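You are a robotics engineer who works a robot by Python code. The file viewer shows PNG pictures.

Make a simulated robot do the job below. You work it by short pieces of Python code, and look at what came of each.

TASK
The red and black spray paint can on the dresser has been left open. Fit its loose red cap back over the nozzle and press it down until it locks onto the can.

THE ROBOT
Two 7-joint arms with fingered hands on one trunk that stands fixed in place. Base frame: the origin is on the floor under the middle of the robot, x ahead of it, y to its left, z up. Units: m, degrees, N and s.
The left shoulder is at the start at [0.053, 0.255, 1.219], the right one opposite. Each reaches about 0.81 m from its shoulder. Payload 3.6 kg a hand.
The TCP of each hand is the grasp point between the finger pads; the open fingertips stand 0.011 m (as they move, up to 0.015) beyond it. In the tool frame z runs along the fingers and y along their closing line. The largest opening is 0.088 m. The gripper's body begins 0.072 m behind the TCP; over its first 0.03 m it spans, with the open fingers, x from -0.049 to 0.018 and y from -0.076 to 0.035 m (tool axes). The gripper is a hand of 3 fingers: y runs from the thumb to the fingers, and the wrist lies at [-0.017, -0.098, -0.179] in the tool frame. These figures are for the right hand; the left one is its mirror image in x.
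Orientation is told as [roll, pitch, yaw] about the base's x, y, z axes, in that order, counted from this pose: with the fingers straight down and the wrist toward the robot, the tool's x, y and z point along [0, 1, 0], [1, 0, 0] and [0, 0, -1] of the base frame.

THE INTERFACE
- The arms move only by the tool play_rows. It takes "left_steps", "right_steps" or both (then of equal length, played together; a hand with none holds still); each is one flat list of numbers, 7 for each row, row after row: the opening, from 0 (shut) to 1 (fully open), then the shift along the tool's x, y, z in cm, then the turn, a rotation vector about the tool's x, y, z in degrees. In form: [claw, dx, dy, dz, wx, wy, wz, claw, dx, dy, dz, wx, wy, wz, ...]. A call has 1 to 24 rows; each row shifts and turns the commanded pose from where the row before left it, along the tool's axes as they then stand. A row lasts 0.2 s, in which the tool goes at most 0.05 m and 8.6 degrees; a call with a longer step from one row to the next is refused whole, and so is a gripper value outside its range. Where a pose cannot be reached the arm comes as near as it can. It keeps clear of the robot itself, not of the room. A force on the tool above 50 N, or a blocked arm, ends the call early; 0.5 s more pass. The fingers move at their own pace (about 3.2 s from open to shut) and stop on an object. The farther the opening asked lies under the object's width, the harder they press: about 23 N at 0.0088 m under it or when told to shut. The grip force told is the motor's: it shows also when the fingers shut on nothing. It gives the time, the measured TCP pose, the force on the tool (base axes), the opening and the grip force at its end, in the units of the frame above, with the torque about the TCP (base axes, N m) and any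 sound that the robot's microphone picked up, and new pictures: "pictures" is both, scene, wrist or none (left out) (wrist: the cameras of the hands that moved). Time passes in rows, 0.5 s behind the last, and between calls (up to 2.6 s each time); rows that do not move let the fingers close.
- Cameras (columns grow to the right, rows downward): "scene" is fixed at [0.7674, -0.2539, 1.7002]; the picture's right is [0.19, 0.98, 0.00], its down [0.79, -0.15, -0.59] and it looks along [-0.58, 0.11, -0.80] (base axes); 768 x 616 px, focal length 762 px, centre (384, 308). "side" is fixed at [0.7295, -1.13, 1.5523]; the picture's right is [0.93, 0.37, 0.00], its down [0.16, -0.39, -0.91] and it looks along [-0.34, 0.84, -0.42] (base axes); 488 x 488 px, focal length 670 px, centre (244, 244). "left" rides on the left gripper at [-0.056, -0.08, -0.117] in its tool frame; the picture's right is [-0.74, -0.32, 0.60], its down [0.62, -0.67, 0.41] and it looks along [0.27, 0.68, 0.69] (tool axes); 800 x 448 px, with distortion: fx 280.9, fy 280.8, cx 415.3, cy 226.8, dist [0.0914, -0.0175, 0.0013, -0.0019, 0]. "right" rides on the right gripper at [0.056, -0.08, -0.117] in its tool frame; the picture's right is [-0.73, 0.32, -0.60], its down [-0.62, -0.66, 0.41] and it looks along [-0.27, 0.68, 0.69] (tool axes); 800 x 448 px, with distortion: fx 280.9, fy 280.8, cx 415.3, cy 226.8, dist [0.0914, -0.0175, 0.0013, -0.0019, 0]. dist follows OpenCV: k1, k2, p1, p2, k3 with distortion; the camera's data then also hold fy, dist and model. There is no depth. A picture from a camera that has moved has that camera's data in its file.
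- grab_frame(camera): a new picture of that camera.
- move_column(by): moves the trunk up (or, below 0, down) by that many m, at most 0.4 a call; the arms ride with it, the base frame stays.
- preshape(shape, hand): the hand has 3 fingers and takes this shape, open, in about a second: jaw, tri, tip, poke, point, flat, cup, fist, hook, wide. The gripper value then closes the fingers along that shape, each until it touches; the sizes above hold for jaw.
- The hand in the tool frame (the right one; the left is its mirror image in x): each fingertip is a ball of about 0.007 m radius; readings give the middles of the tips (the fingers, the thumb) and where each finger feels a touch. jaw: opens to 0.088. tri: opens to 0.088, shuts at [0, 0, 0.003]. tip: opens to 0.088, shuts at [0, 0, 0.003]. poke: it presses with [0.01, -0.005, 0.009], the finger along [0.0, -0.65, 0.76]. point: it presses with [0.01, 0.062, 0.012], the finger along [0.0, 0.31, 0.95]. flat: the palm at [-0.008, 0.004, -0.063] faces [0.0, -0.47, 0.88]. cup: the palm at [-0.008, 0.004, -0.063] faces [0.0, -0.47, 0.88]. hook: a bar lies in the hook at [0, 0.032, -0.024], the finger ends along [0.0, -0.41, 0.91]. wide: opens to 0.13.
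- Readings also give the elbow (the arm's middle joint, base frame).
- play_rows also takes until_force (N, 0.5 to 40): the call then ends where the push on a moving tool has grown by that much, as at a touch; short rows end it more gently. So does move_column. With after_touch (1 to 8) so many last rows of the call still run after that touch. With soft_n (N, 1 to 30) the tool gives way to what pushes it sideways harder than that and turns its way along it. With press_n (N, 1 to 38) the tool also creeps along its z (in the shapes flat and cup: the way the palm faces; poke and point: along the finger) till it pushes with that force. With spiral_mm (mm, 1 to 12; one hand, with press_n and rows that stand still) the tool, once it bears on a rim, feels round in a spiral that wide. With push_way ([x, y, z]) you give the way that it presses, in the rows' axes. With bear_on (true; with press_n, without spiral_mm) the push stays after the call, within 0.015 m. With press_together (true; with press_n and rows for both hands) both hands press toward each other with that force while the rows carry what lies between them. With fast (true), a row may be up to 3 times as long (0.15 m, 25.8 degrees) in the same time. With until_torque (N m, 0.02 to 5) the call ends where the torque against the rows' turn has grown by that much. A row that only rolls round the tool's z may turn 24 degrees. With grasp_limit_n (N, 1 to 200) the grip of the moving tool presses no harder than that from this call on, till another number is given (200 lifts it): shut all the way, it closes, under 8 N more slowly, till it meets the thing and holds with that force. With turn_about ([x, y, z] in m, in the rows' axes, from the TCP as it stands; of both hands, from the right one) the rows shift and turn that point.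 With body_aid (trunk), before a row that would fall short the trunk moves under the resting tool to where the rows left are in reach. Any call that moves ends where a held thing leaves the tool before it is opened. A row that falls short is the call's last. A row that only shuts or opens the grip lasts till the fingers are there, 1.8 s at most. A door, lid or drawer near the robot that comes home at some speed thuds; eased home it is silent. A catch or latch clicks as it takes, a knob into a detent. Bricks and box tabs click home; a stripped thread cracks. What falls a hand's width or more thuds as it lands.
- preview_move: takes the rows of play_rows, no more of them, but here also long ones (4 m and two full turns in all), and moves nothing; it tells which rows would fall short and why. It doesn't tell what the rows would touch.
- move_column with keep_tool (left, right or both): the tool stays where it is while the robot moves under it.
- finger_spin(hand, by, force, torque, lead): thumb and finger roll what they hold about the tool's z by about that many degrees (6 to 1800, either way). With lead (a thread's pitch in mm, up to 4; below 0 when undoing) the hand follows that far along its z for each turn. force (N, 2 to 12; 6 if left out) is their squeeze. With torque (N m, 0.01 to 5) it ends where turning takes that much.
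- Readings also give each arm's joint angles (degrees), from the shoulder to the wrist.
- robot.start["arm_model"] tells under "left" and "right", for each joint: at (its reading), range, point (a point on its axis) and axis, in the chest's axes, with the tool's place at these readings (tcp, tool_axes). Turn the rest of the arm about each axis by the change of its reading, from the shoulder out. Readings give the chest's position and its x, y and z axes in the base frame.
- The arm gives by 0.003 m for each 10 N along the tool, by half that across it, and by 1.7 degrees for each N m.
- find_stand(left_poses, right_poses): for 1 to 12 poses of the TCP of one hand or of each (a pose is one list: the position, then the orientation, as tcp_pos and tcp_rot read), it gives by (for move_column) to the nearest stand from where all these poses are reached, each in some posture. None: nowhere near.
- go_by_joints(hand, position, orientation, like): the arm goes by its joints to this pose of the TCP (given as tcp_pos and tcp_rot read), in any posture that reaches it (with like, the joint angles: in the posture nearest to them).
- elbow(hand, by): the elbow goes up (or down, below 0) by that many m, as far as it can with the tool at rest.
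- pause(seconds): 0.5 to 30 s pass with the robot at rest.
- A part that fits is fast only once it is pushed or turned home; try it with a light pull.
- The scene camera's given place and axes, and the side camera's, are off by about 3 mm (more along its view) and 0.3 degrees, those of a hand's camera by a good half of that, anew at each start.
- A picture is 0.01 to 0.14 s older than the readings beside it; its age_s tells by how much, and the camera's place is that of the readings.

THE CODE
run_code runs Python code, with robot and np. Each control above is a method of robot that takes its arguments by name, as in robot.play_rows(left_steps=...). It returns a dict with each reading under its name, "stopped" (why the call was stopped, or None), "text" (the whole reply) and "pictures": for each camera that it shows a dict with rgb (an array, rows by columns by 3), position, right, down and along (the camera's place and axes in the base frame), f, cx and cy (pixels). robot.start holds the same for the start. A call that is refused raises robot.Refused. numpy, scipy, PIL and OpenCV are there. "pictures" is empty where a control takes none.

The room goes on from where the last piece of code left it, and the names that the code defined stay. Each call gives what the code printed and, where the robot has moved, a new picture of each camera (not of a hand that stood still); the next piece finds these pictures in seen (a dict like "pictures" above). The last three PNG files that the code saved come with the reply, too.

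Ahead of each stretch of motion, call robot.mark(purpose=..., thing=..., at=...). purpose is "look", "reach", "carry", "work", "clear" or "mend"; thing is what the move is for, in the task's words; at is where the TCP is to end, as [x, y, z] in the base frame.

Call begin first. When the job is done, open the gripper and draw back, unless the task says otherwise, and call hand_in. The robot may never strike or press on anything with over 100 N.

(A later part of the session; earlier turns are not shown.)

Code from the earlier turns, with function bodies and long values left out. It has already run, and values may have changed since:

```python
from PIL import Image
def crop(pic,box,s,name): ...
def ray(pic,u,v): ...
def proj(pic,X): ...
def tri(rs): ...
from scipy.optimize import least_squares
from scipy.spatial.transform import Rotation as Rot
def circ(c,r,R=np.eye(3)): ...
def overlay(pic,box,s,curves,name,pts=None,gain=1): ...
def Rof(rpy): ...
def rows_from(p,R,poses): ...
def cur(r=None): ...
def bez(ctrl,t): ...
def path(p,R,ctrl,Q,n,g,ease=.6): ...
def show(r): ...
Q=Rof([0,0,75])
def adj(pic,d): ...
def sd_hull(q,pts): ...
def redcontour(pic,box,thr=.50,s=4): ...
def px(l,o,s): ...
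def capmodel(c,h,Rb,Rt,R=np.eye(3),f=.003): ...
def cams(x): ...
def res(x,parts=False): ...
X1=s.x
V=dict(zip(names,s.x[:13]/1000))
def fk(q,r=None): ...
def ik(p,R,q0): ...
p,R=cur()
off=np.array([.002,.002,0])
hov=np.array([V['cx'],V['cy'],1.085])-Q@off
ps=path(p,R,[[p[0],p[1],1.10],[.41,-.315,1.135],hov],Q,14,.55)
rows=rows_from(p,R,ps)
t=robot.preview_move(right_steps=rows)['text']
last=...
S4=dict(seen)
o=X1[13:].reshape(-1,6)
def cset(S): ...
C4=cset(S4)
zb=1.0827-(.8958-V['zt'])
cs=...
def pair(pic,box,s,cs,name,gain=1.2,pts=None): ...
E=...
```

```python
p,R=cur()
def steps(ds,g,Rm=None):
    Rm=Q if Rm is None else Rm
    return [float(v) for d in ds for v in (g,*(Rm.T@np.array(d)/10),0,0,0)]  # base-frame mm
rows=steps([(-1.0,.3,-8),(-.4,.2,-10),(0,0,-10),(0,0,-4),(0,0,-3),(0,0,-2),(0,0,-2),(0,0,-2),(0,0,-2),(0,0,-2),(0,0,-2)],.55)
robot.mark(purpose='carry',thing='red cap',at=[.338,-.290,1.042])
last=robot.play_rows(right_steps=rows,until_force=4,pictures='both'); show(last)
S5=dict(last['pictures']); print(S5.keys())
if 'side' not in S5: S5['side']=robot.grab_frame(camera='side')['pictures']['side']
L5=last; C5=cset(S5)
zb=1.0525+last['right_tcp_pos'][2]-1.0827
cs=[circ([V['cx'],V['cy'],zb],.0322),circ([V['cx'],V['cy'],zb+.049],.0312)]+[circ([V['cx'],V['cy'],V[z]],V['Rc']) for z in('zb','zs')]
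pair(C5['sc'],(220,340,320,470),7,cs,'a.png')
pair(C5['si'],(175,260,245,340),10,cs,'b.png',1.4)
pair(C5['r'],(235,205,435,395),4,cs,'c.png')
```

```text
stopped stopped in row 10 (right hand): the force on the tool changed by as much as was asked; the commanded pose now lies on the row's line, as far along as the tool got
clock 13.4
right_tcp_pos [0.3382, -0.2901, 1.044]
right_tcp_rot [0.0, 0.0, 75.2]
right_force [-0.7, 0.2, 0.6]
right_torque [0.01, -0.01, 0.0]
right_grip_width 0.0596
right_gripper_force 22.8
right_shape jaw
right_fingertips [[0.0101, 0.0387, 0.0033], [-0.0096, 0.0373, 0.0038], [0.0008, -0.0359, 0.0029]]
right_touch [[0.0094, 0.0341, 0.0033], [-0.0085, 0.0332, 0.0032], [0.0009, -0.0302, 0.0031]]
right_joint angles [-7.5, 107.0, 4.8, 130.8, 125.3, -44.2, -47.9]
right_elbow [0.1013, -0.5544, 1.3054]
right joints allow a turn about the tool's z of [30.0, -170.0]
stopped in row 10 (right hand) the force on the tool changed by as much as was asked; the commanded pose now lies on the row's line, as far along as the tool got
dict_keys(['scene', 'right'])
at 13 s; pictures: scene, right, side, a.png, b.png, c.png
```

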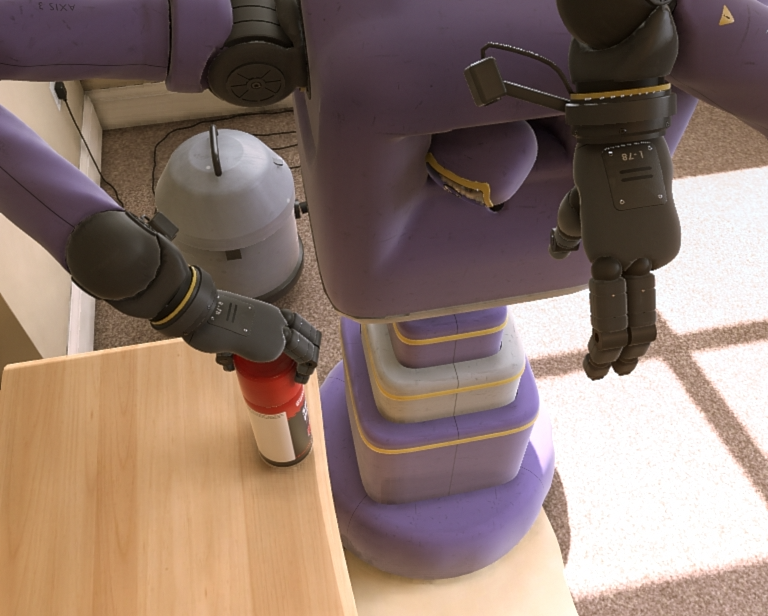

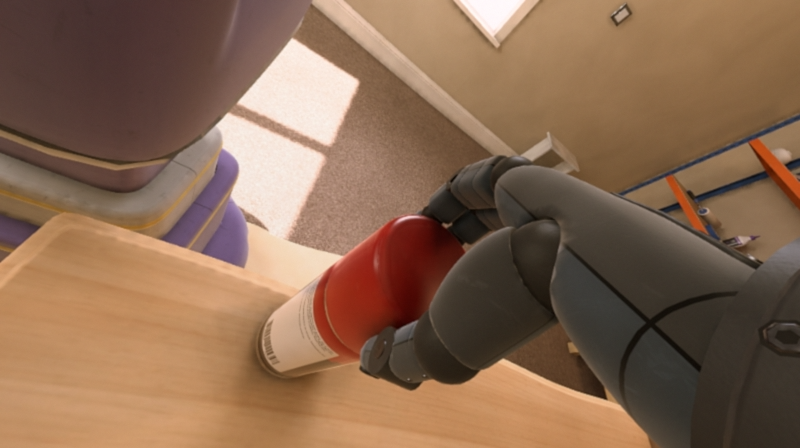

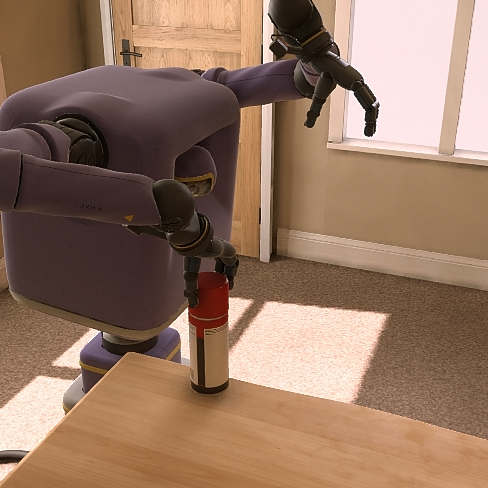

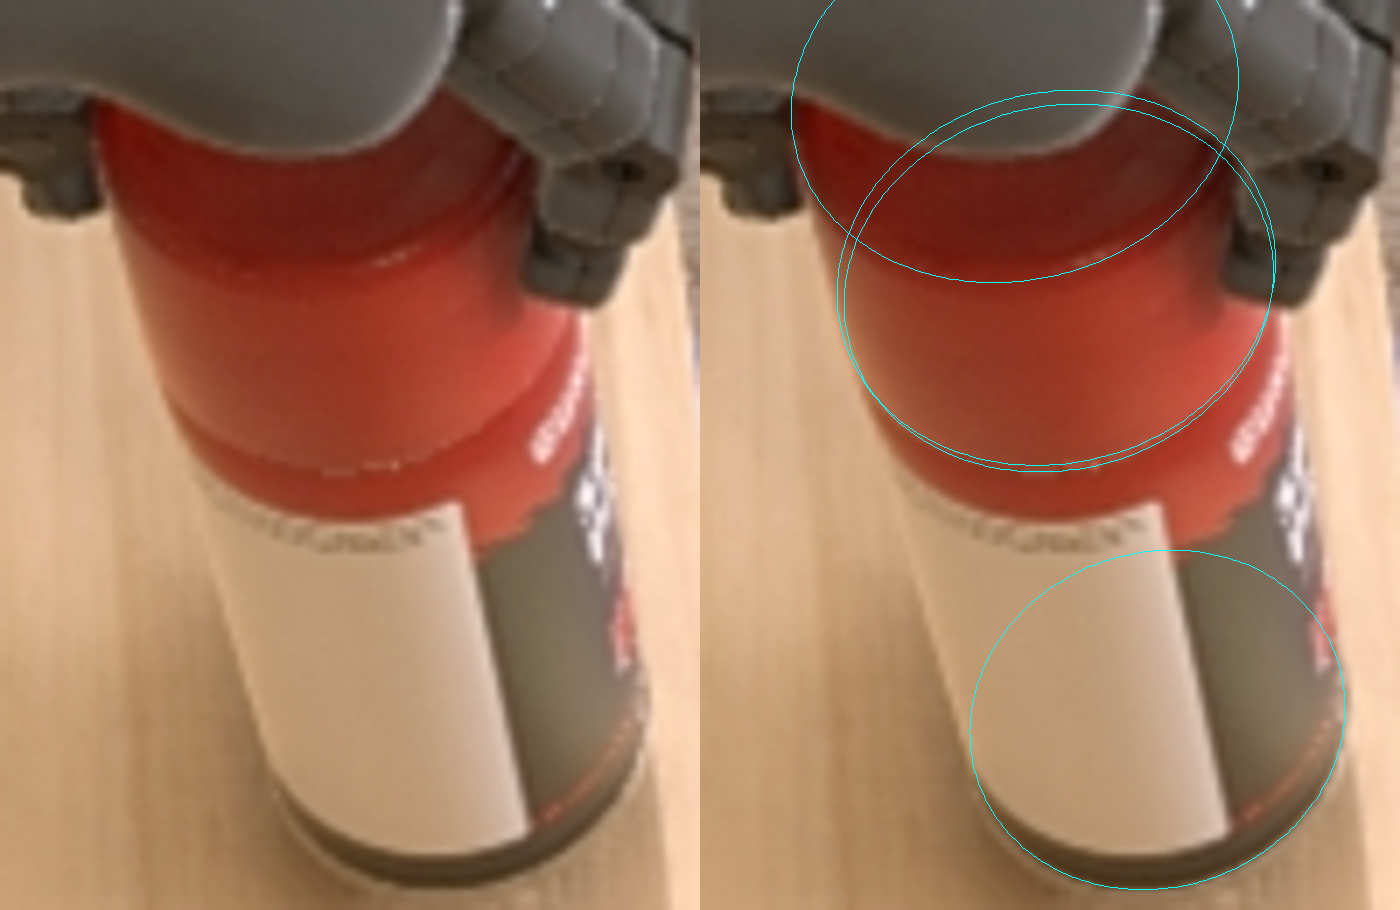

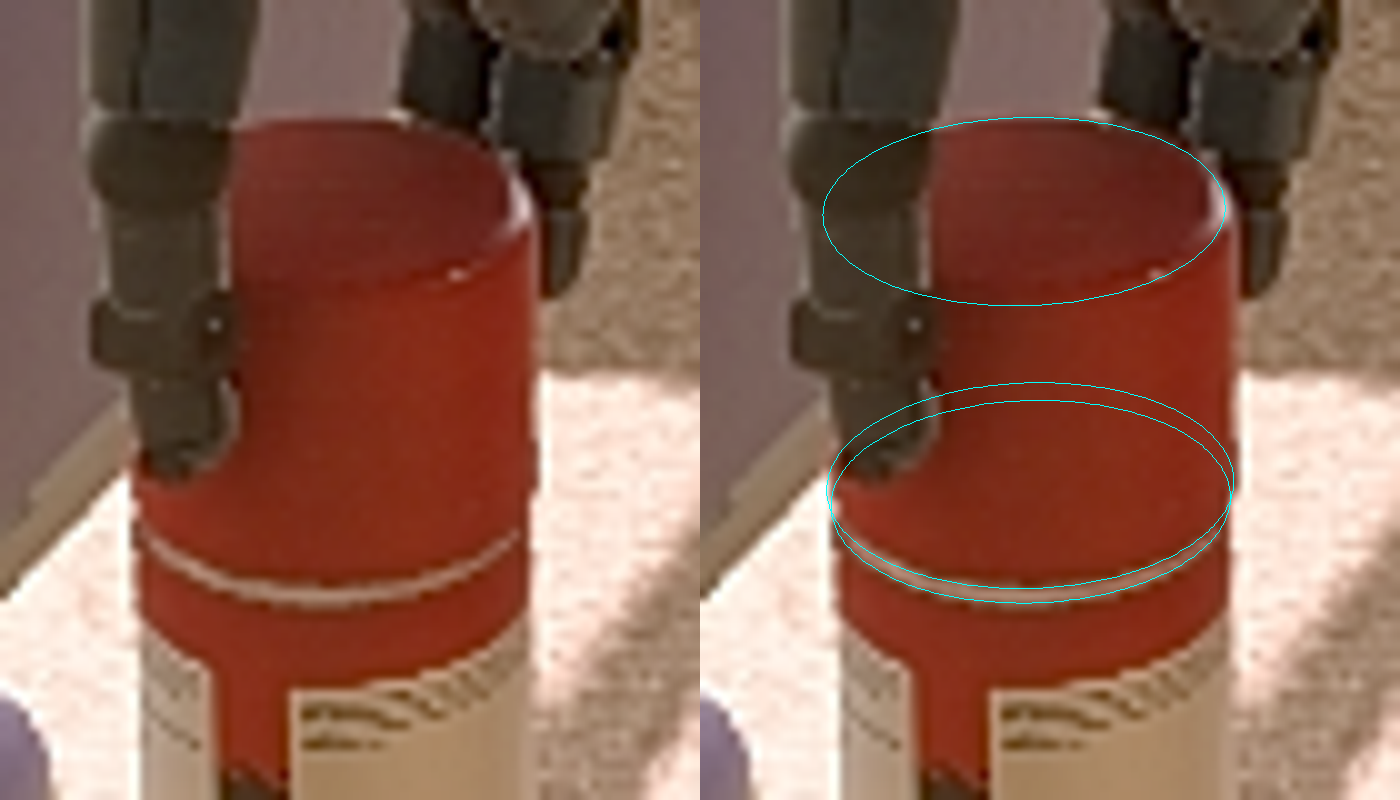

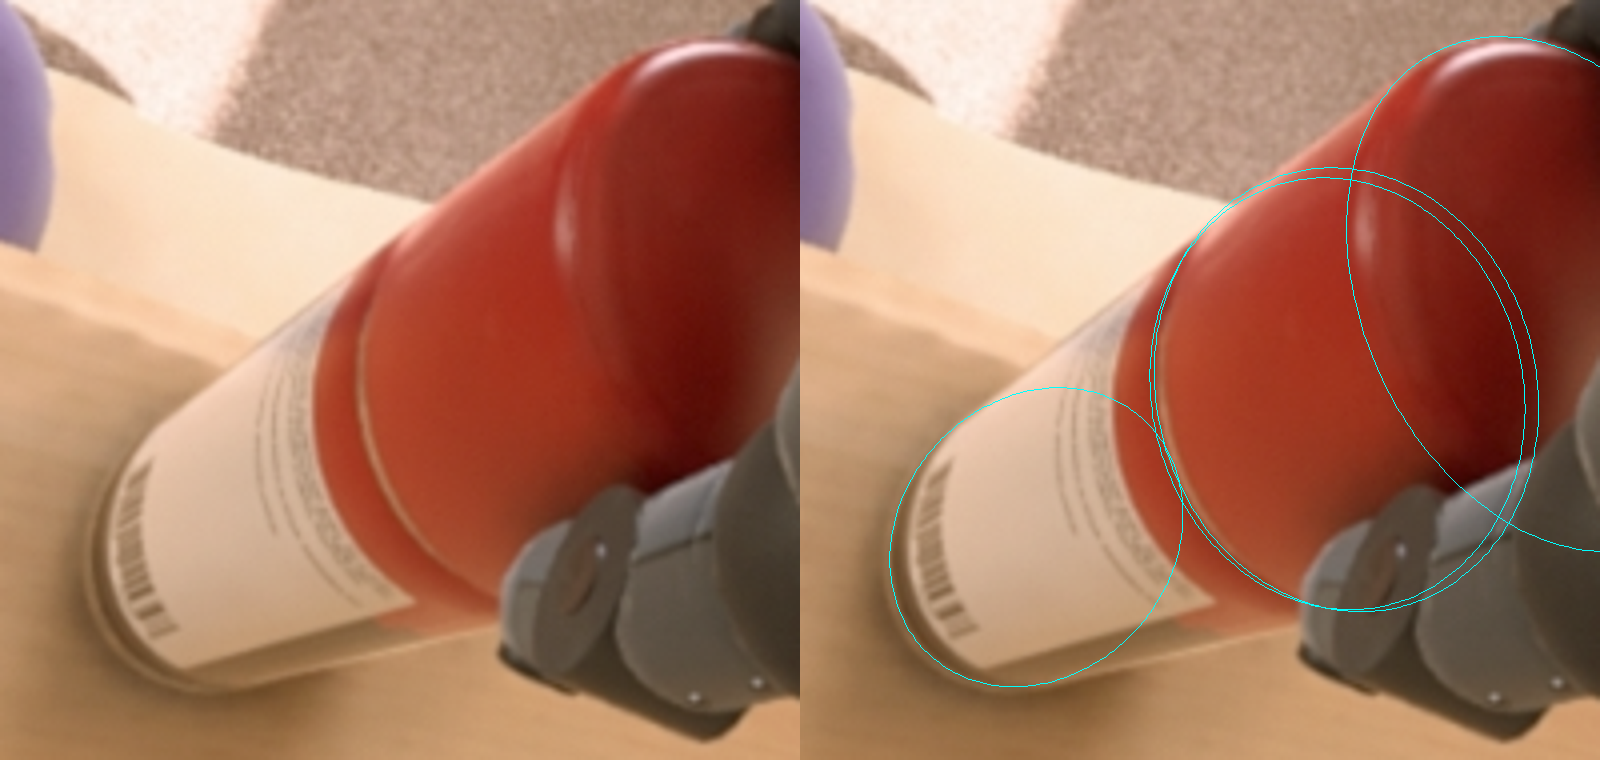

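```python
rows=steps([(-.3,0,-2),(0,0,-2),(0,0,-2)]+[(0,0,-1)]*8,.55)
robot.mark(purpose='work',thing='red cap',at=[.338,-.290,1.040])
last=robot.play_rows(right_steps=rows,until_force=32,pictures='both'); show(last)
def look():
    S=dict(last['pictures'])
    for k in('scene','side','right'):
        if k not in S: S[k]=robot.grab_frame(camera=k)['pictures'][k]
    for k,box,s,n,g in(('scene',(220,340,320,470),7,'a.png',1.2),('side',(175,260,245,410),8,'b.png',1.4),('right',(235,205,435,395),4,'c.png',1.2)):
        a=overlay(S5[k],box,s,[],None,gain=g); b=overlay(S[k],box,s,[],None,gain=g)
        im=Image.new('RGB',(a.width*2,a.height)); im.paste(a,(0,0)); im.paste(b,(a.width,0)); im.save(n)
    return S
S6=look(); L6=last
```

```text
stopped None
clock 16.0
right_tcp_pos [0.3388, -0.2898, 1.0402]
right_tcp_rot [-0.3, -0.4, 74.9]
right_force [-2.6, 0.6, 24.1]
right_torque [0.11, 0.04, 0.0]
right_grip_width 0.0579
right_gripper_force 23.1
right_shape jaw
right_fingertips [[0.0096, 0.0366, 0.0027], [-0.0103, 0.037, 0.0035], [0.0008, -0.0359, 0.0029]]
right_touch [[0.0096, 0.0331, 0.0032], [-0.007, 0.0315, 0.0029], [0.0013, -0.031, 0.0022]]
right_joint angles [-8.8, 106.6, 5.2, 130.6, 124.8, -43.5, -48.3]
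right_elbow [0.1045, -0.5545, 1.3011]
right joints allow a turn about the tool's z of [30.0, -180.0]
heard snap
at 16 s; pictures: scene, right, side, a.png, b.png, c.png
```

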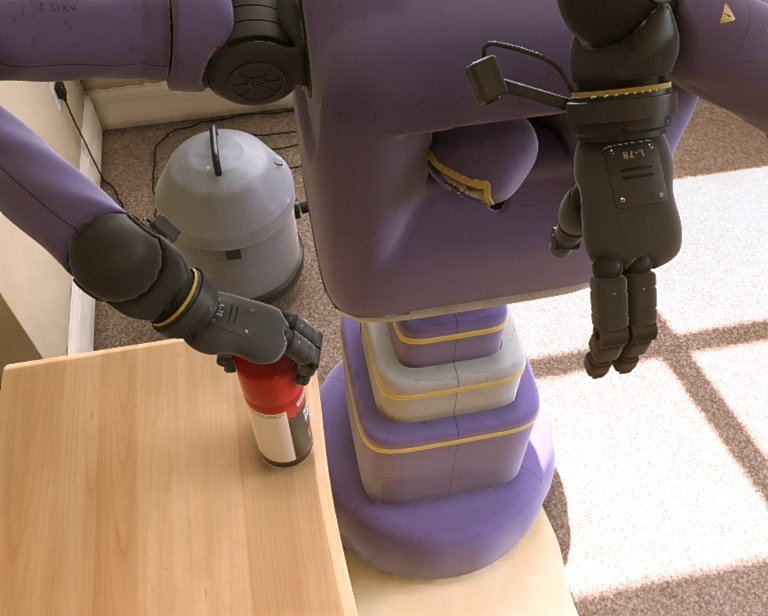

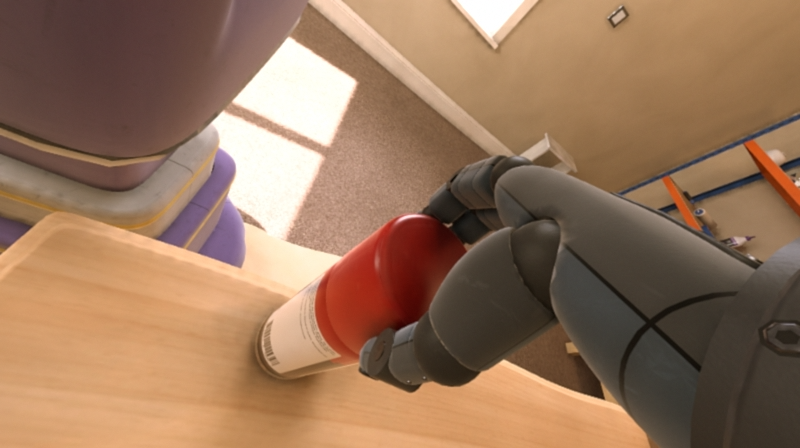

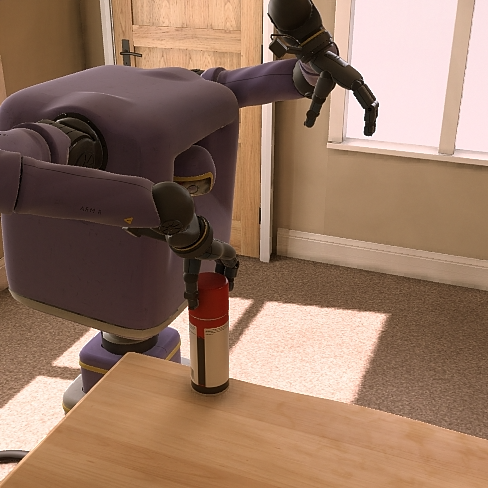

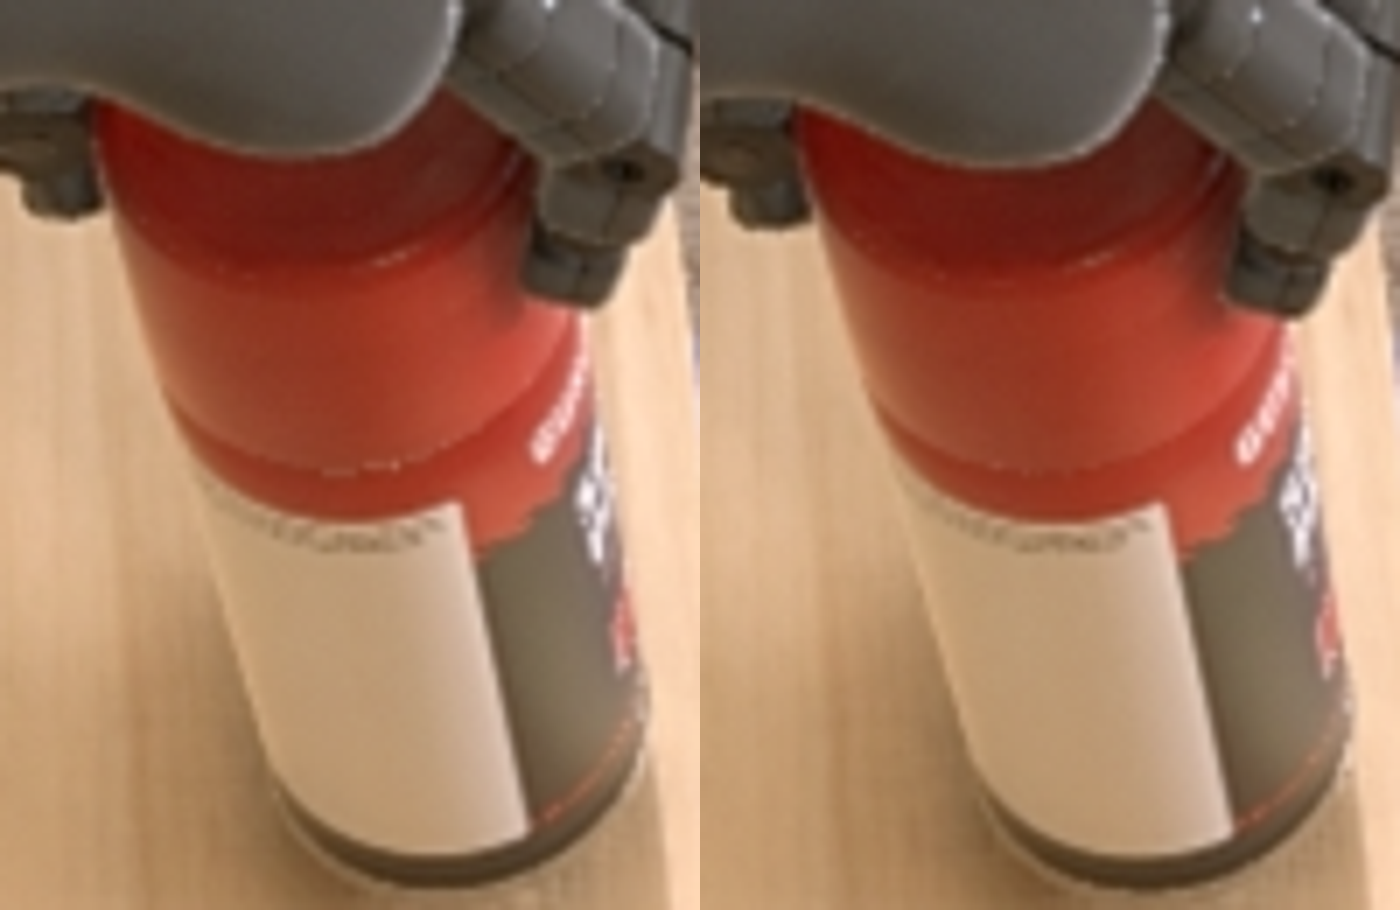

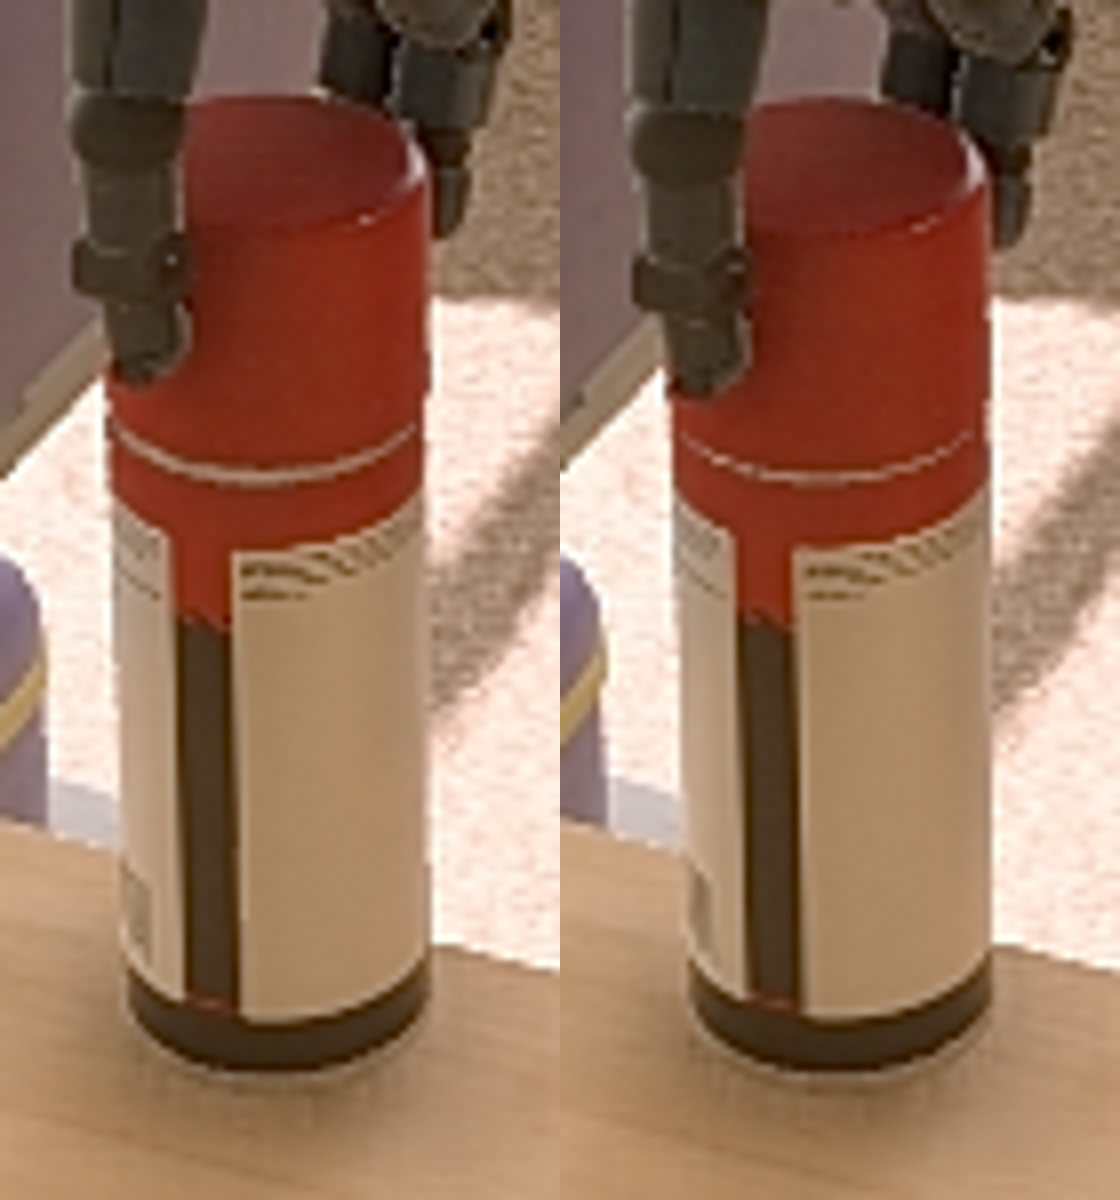

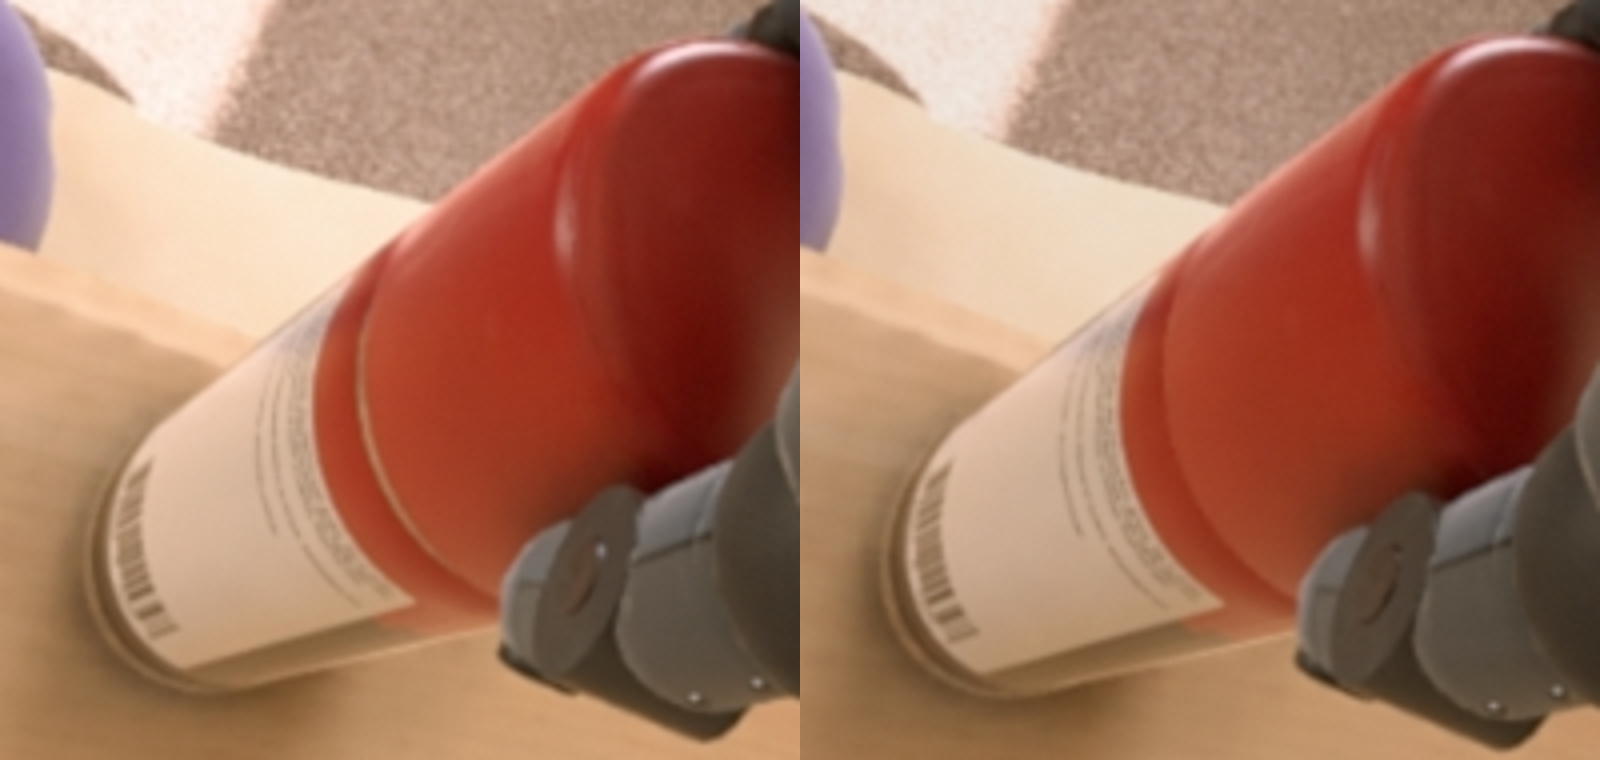

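```python
rows=steps([(0.3,0,5),(0,0,5),(0,0,4),(0,0,3),(0,0,0),(0,0,0),(0,0,0)],.55)
robot.mark(purpose='work',thing='red cap',at=[.338,-.290,1.046])
last=robot.play_rows(right_steps=rows,pictures='both'); show(last)
S7=look(); L7=last
```

```text
stopped None
clock 17.6
left_mean force [-0.03, -0.04, 0.35]
right_tcp_pos [0.3379, -0.291, 1.0462]
right_tcp_rot [0.0, 0.0, 75.1]
right_force [-0.7, 1.1, -3.7]
right_mean force [0.19, 0.11, -4.04]
right_torque [0.02, 0.0, -0.02]
right_grip_width 0.0579
right_gripper_force 22.9
right_shape jaw
right_fingertips [[0.0103, 0.0367, 0.0048], [-0.0103, 0.037, 0.0035], [0.0005, -0.0367, 0.0027]]
right_touch [[0.0092, 0.0334, 0.0027], [-0.0084, 0.0315, 0.0025], [-0.0009, -0.0307, 0.0028]]
right_joint angles [-7.1, 106.7, 5.2, 130.8, 125.1, -44.9, -47.4]
right_elbow [0.1004, -0.5523, 1.301]
right joints allow a turn about the tool's z of [30.0, -170.0]
at 18 s; pictures: scene, right, side, a.png, b.png, c.png
```

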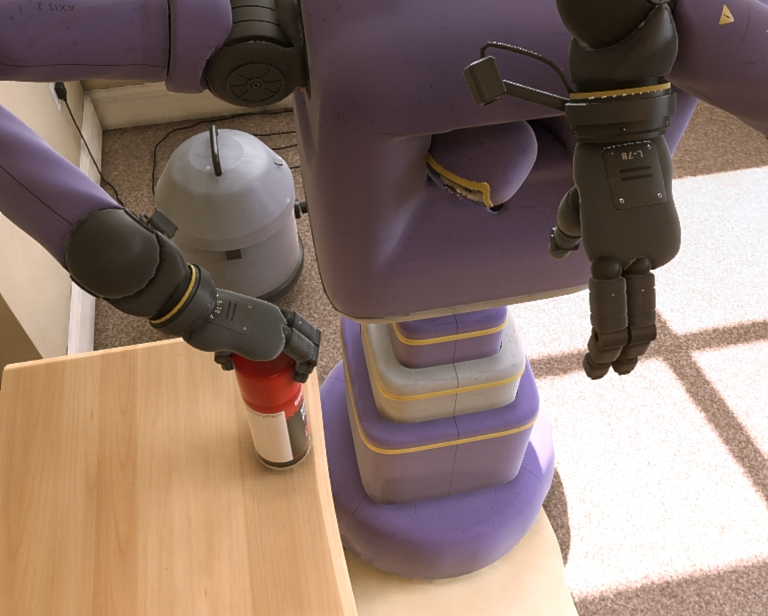

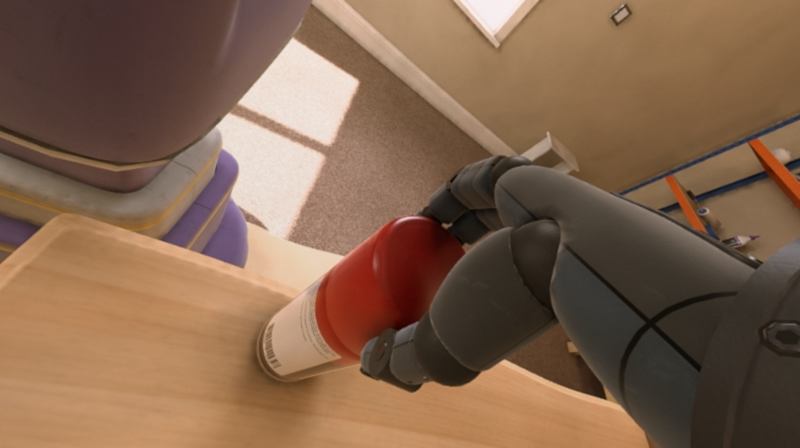

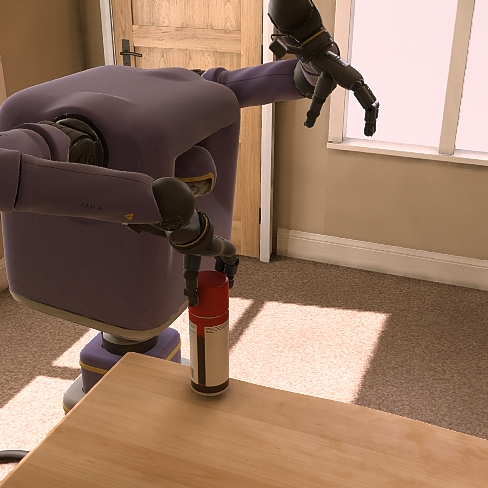

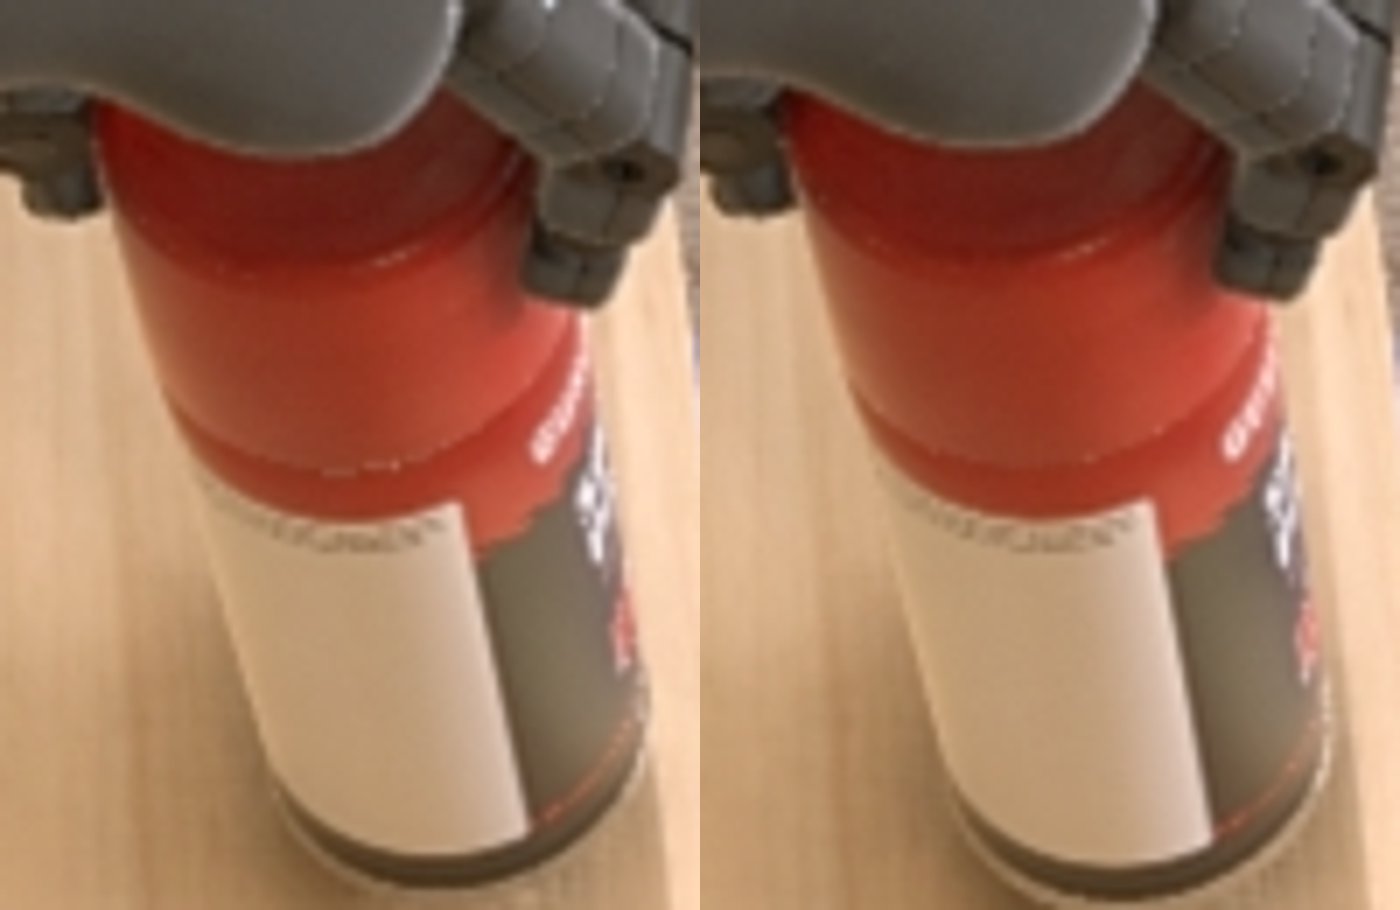

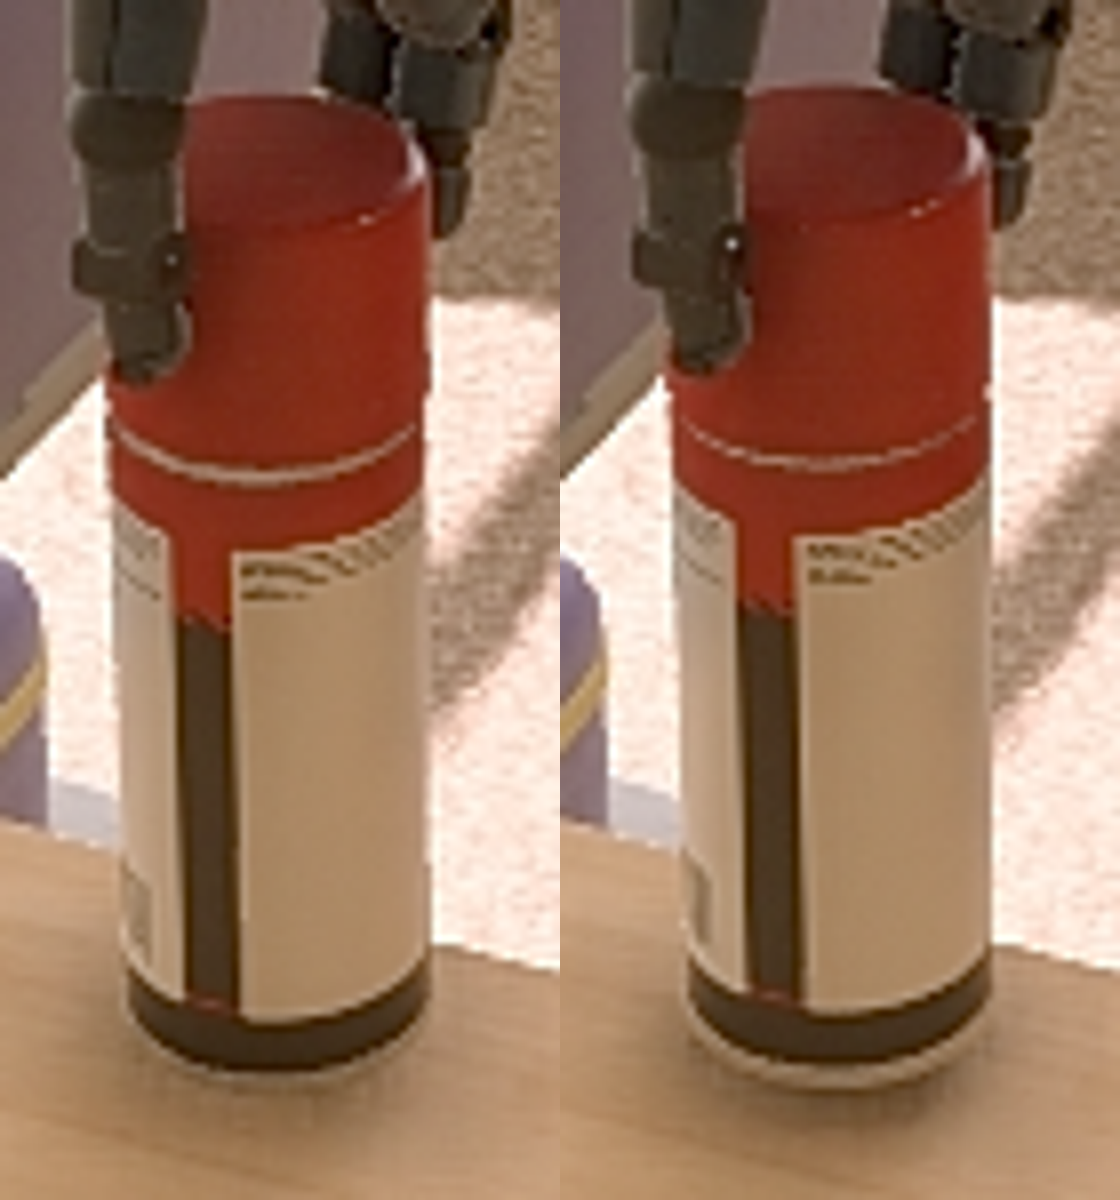

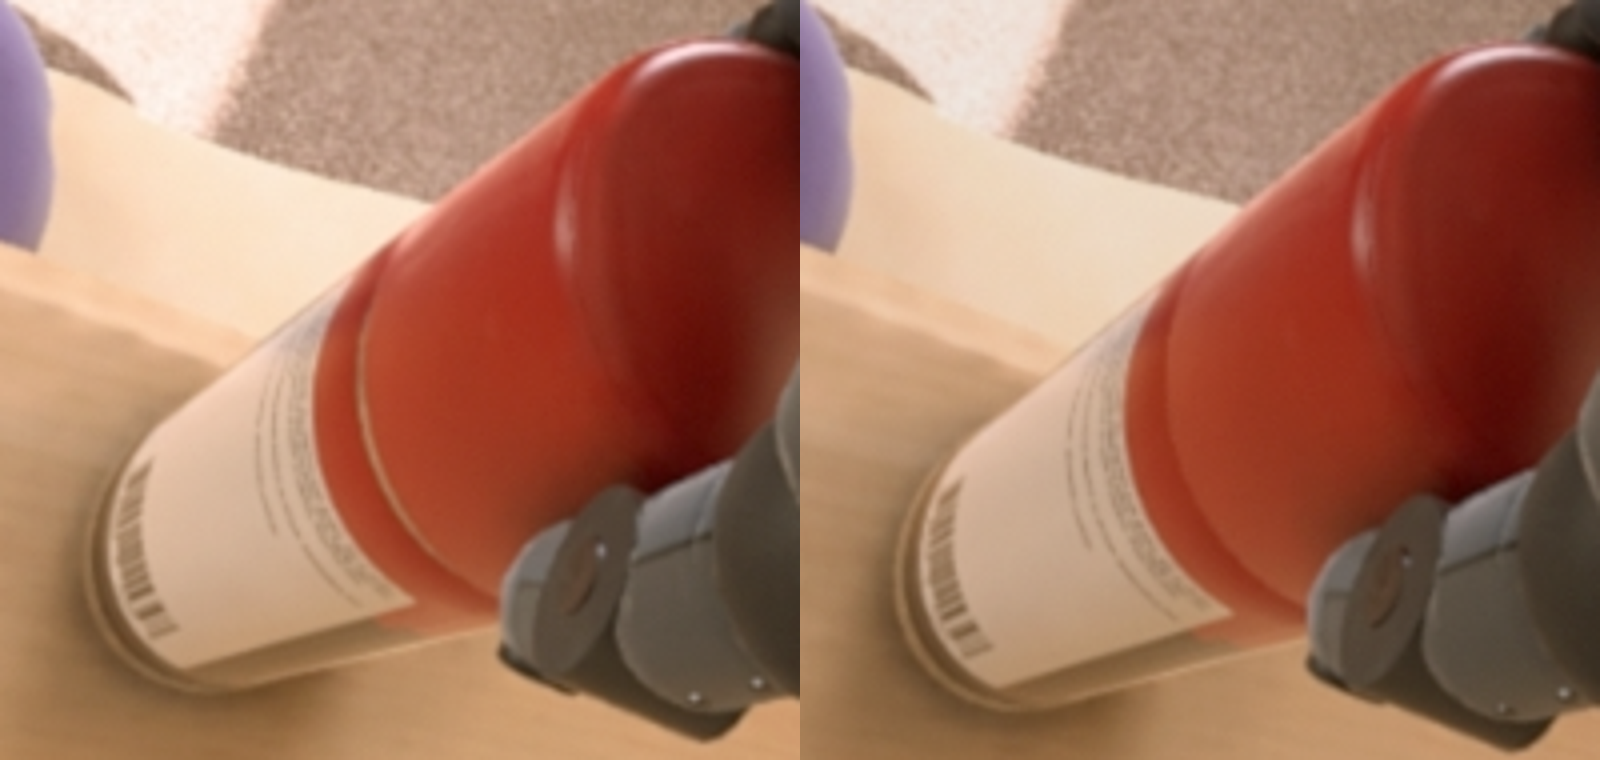

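```python
robot.mark(purpose='carry',thing='spray paint can',at=[.338,-.291,1.041])
last=robot.play_rows(right_steps=steps([(.4,0,-2.5),(.3,0,-2),(0,0,-2)],.55)); print(last['right_force'],last['right_tcp_pos'],last.get('heard'))
if last['right_force'][2]>-2:
    robot.mark(purpose='clear',thing='red cap',at=[.365,-.365,1.18])
    p,R=cur()
    rows=[1,0,0,0,0,0,0]+rows_from(p,Q,path(p,Q,[p+[0,0,.07],p+[0,0,.125],[.365,-.365,1.18]],Q,8,1))
    t=robot.preview_move(right_steps=rows)['text']; print(t)
    if t.startswith('every'):
        last=robot.play_rows(right_steps=rows,pictures='both'); show(last); S8=look()
```

```text
[-0.6, -0.8, 4.3] [0.3399, -0.2916, 1.0422] None
every row is in reach
right fingertips at the last pose, as now bent (base frame): [[0.364, -0.326, 1.174], [0.383, -0.331, 1.174], [0.355, -0.399, 1.175]]
stopped None
clock 22.4
right_tcp_pos [0.3643, -0.3626, 1.1781]
right_tcp_rot [0.0, -0.1, 75.1]
right_force [-0.4, -0.2, 0.7]
right_torque [0.0, -0.02, -0.02]
right_grip_width 0.0817
right_gripper_force 0.1
right_shape jaw
right_fingertips [[0.0093, 0.051, 0.0044], [-0.01, 0.0501, 0.0036], [0.0004, -0.0526, 0.0012]]
right_joint angles [5.2, 106.9, 13.4, 111.0, 139.9, -73.0, -54.0]
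right_elbow [0.0779, -0.5507, 1.3188]
right joints allow a turn about the tool's z of [210.0, -140.0]
at 23 s; pictures: scene, right, side, a.png, b.png, c.png
```

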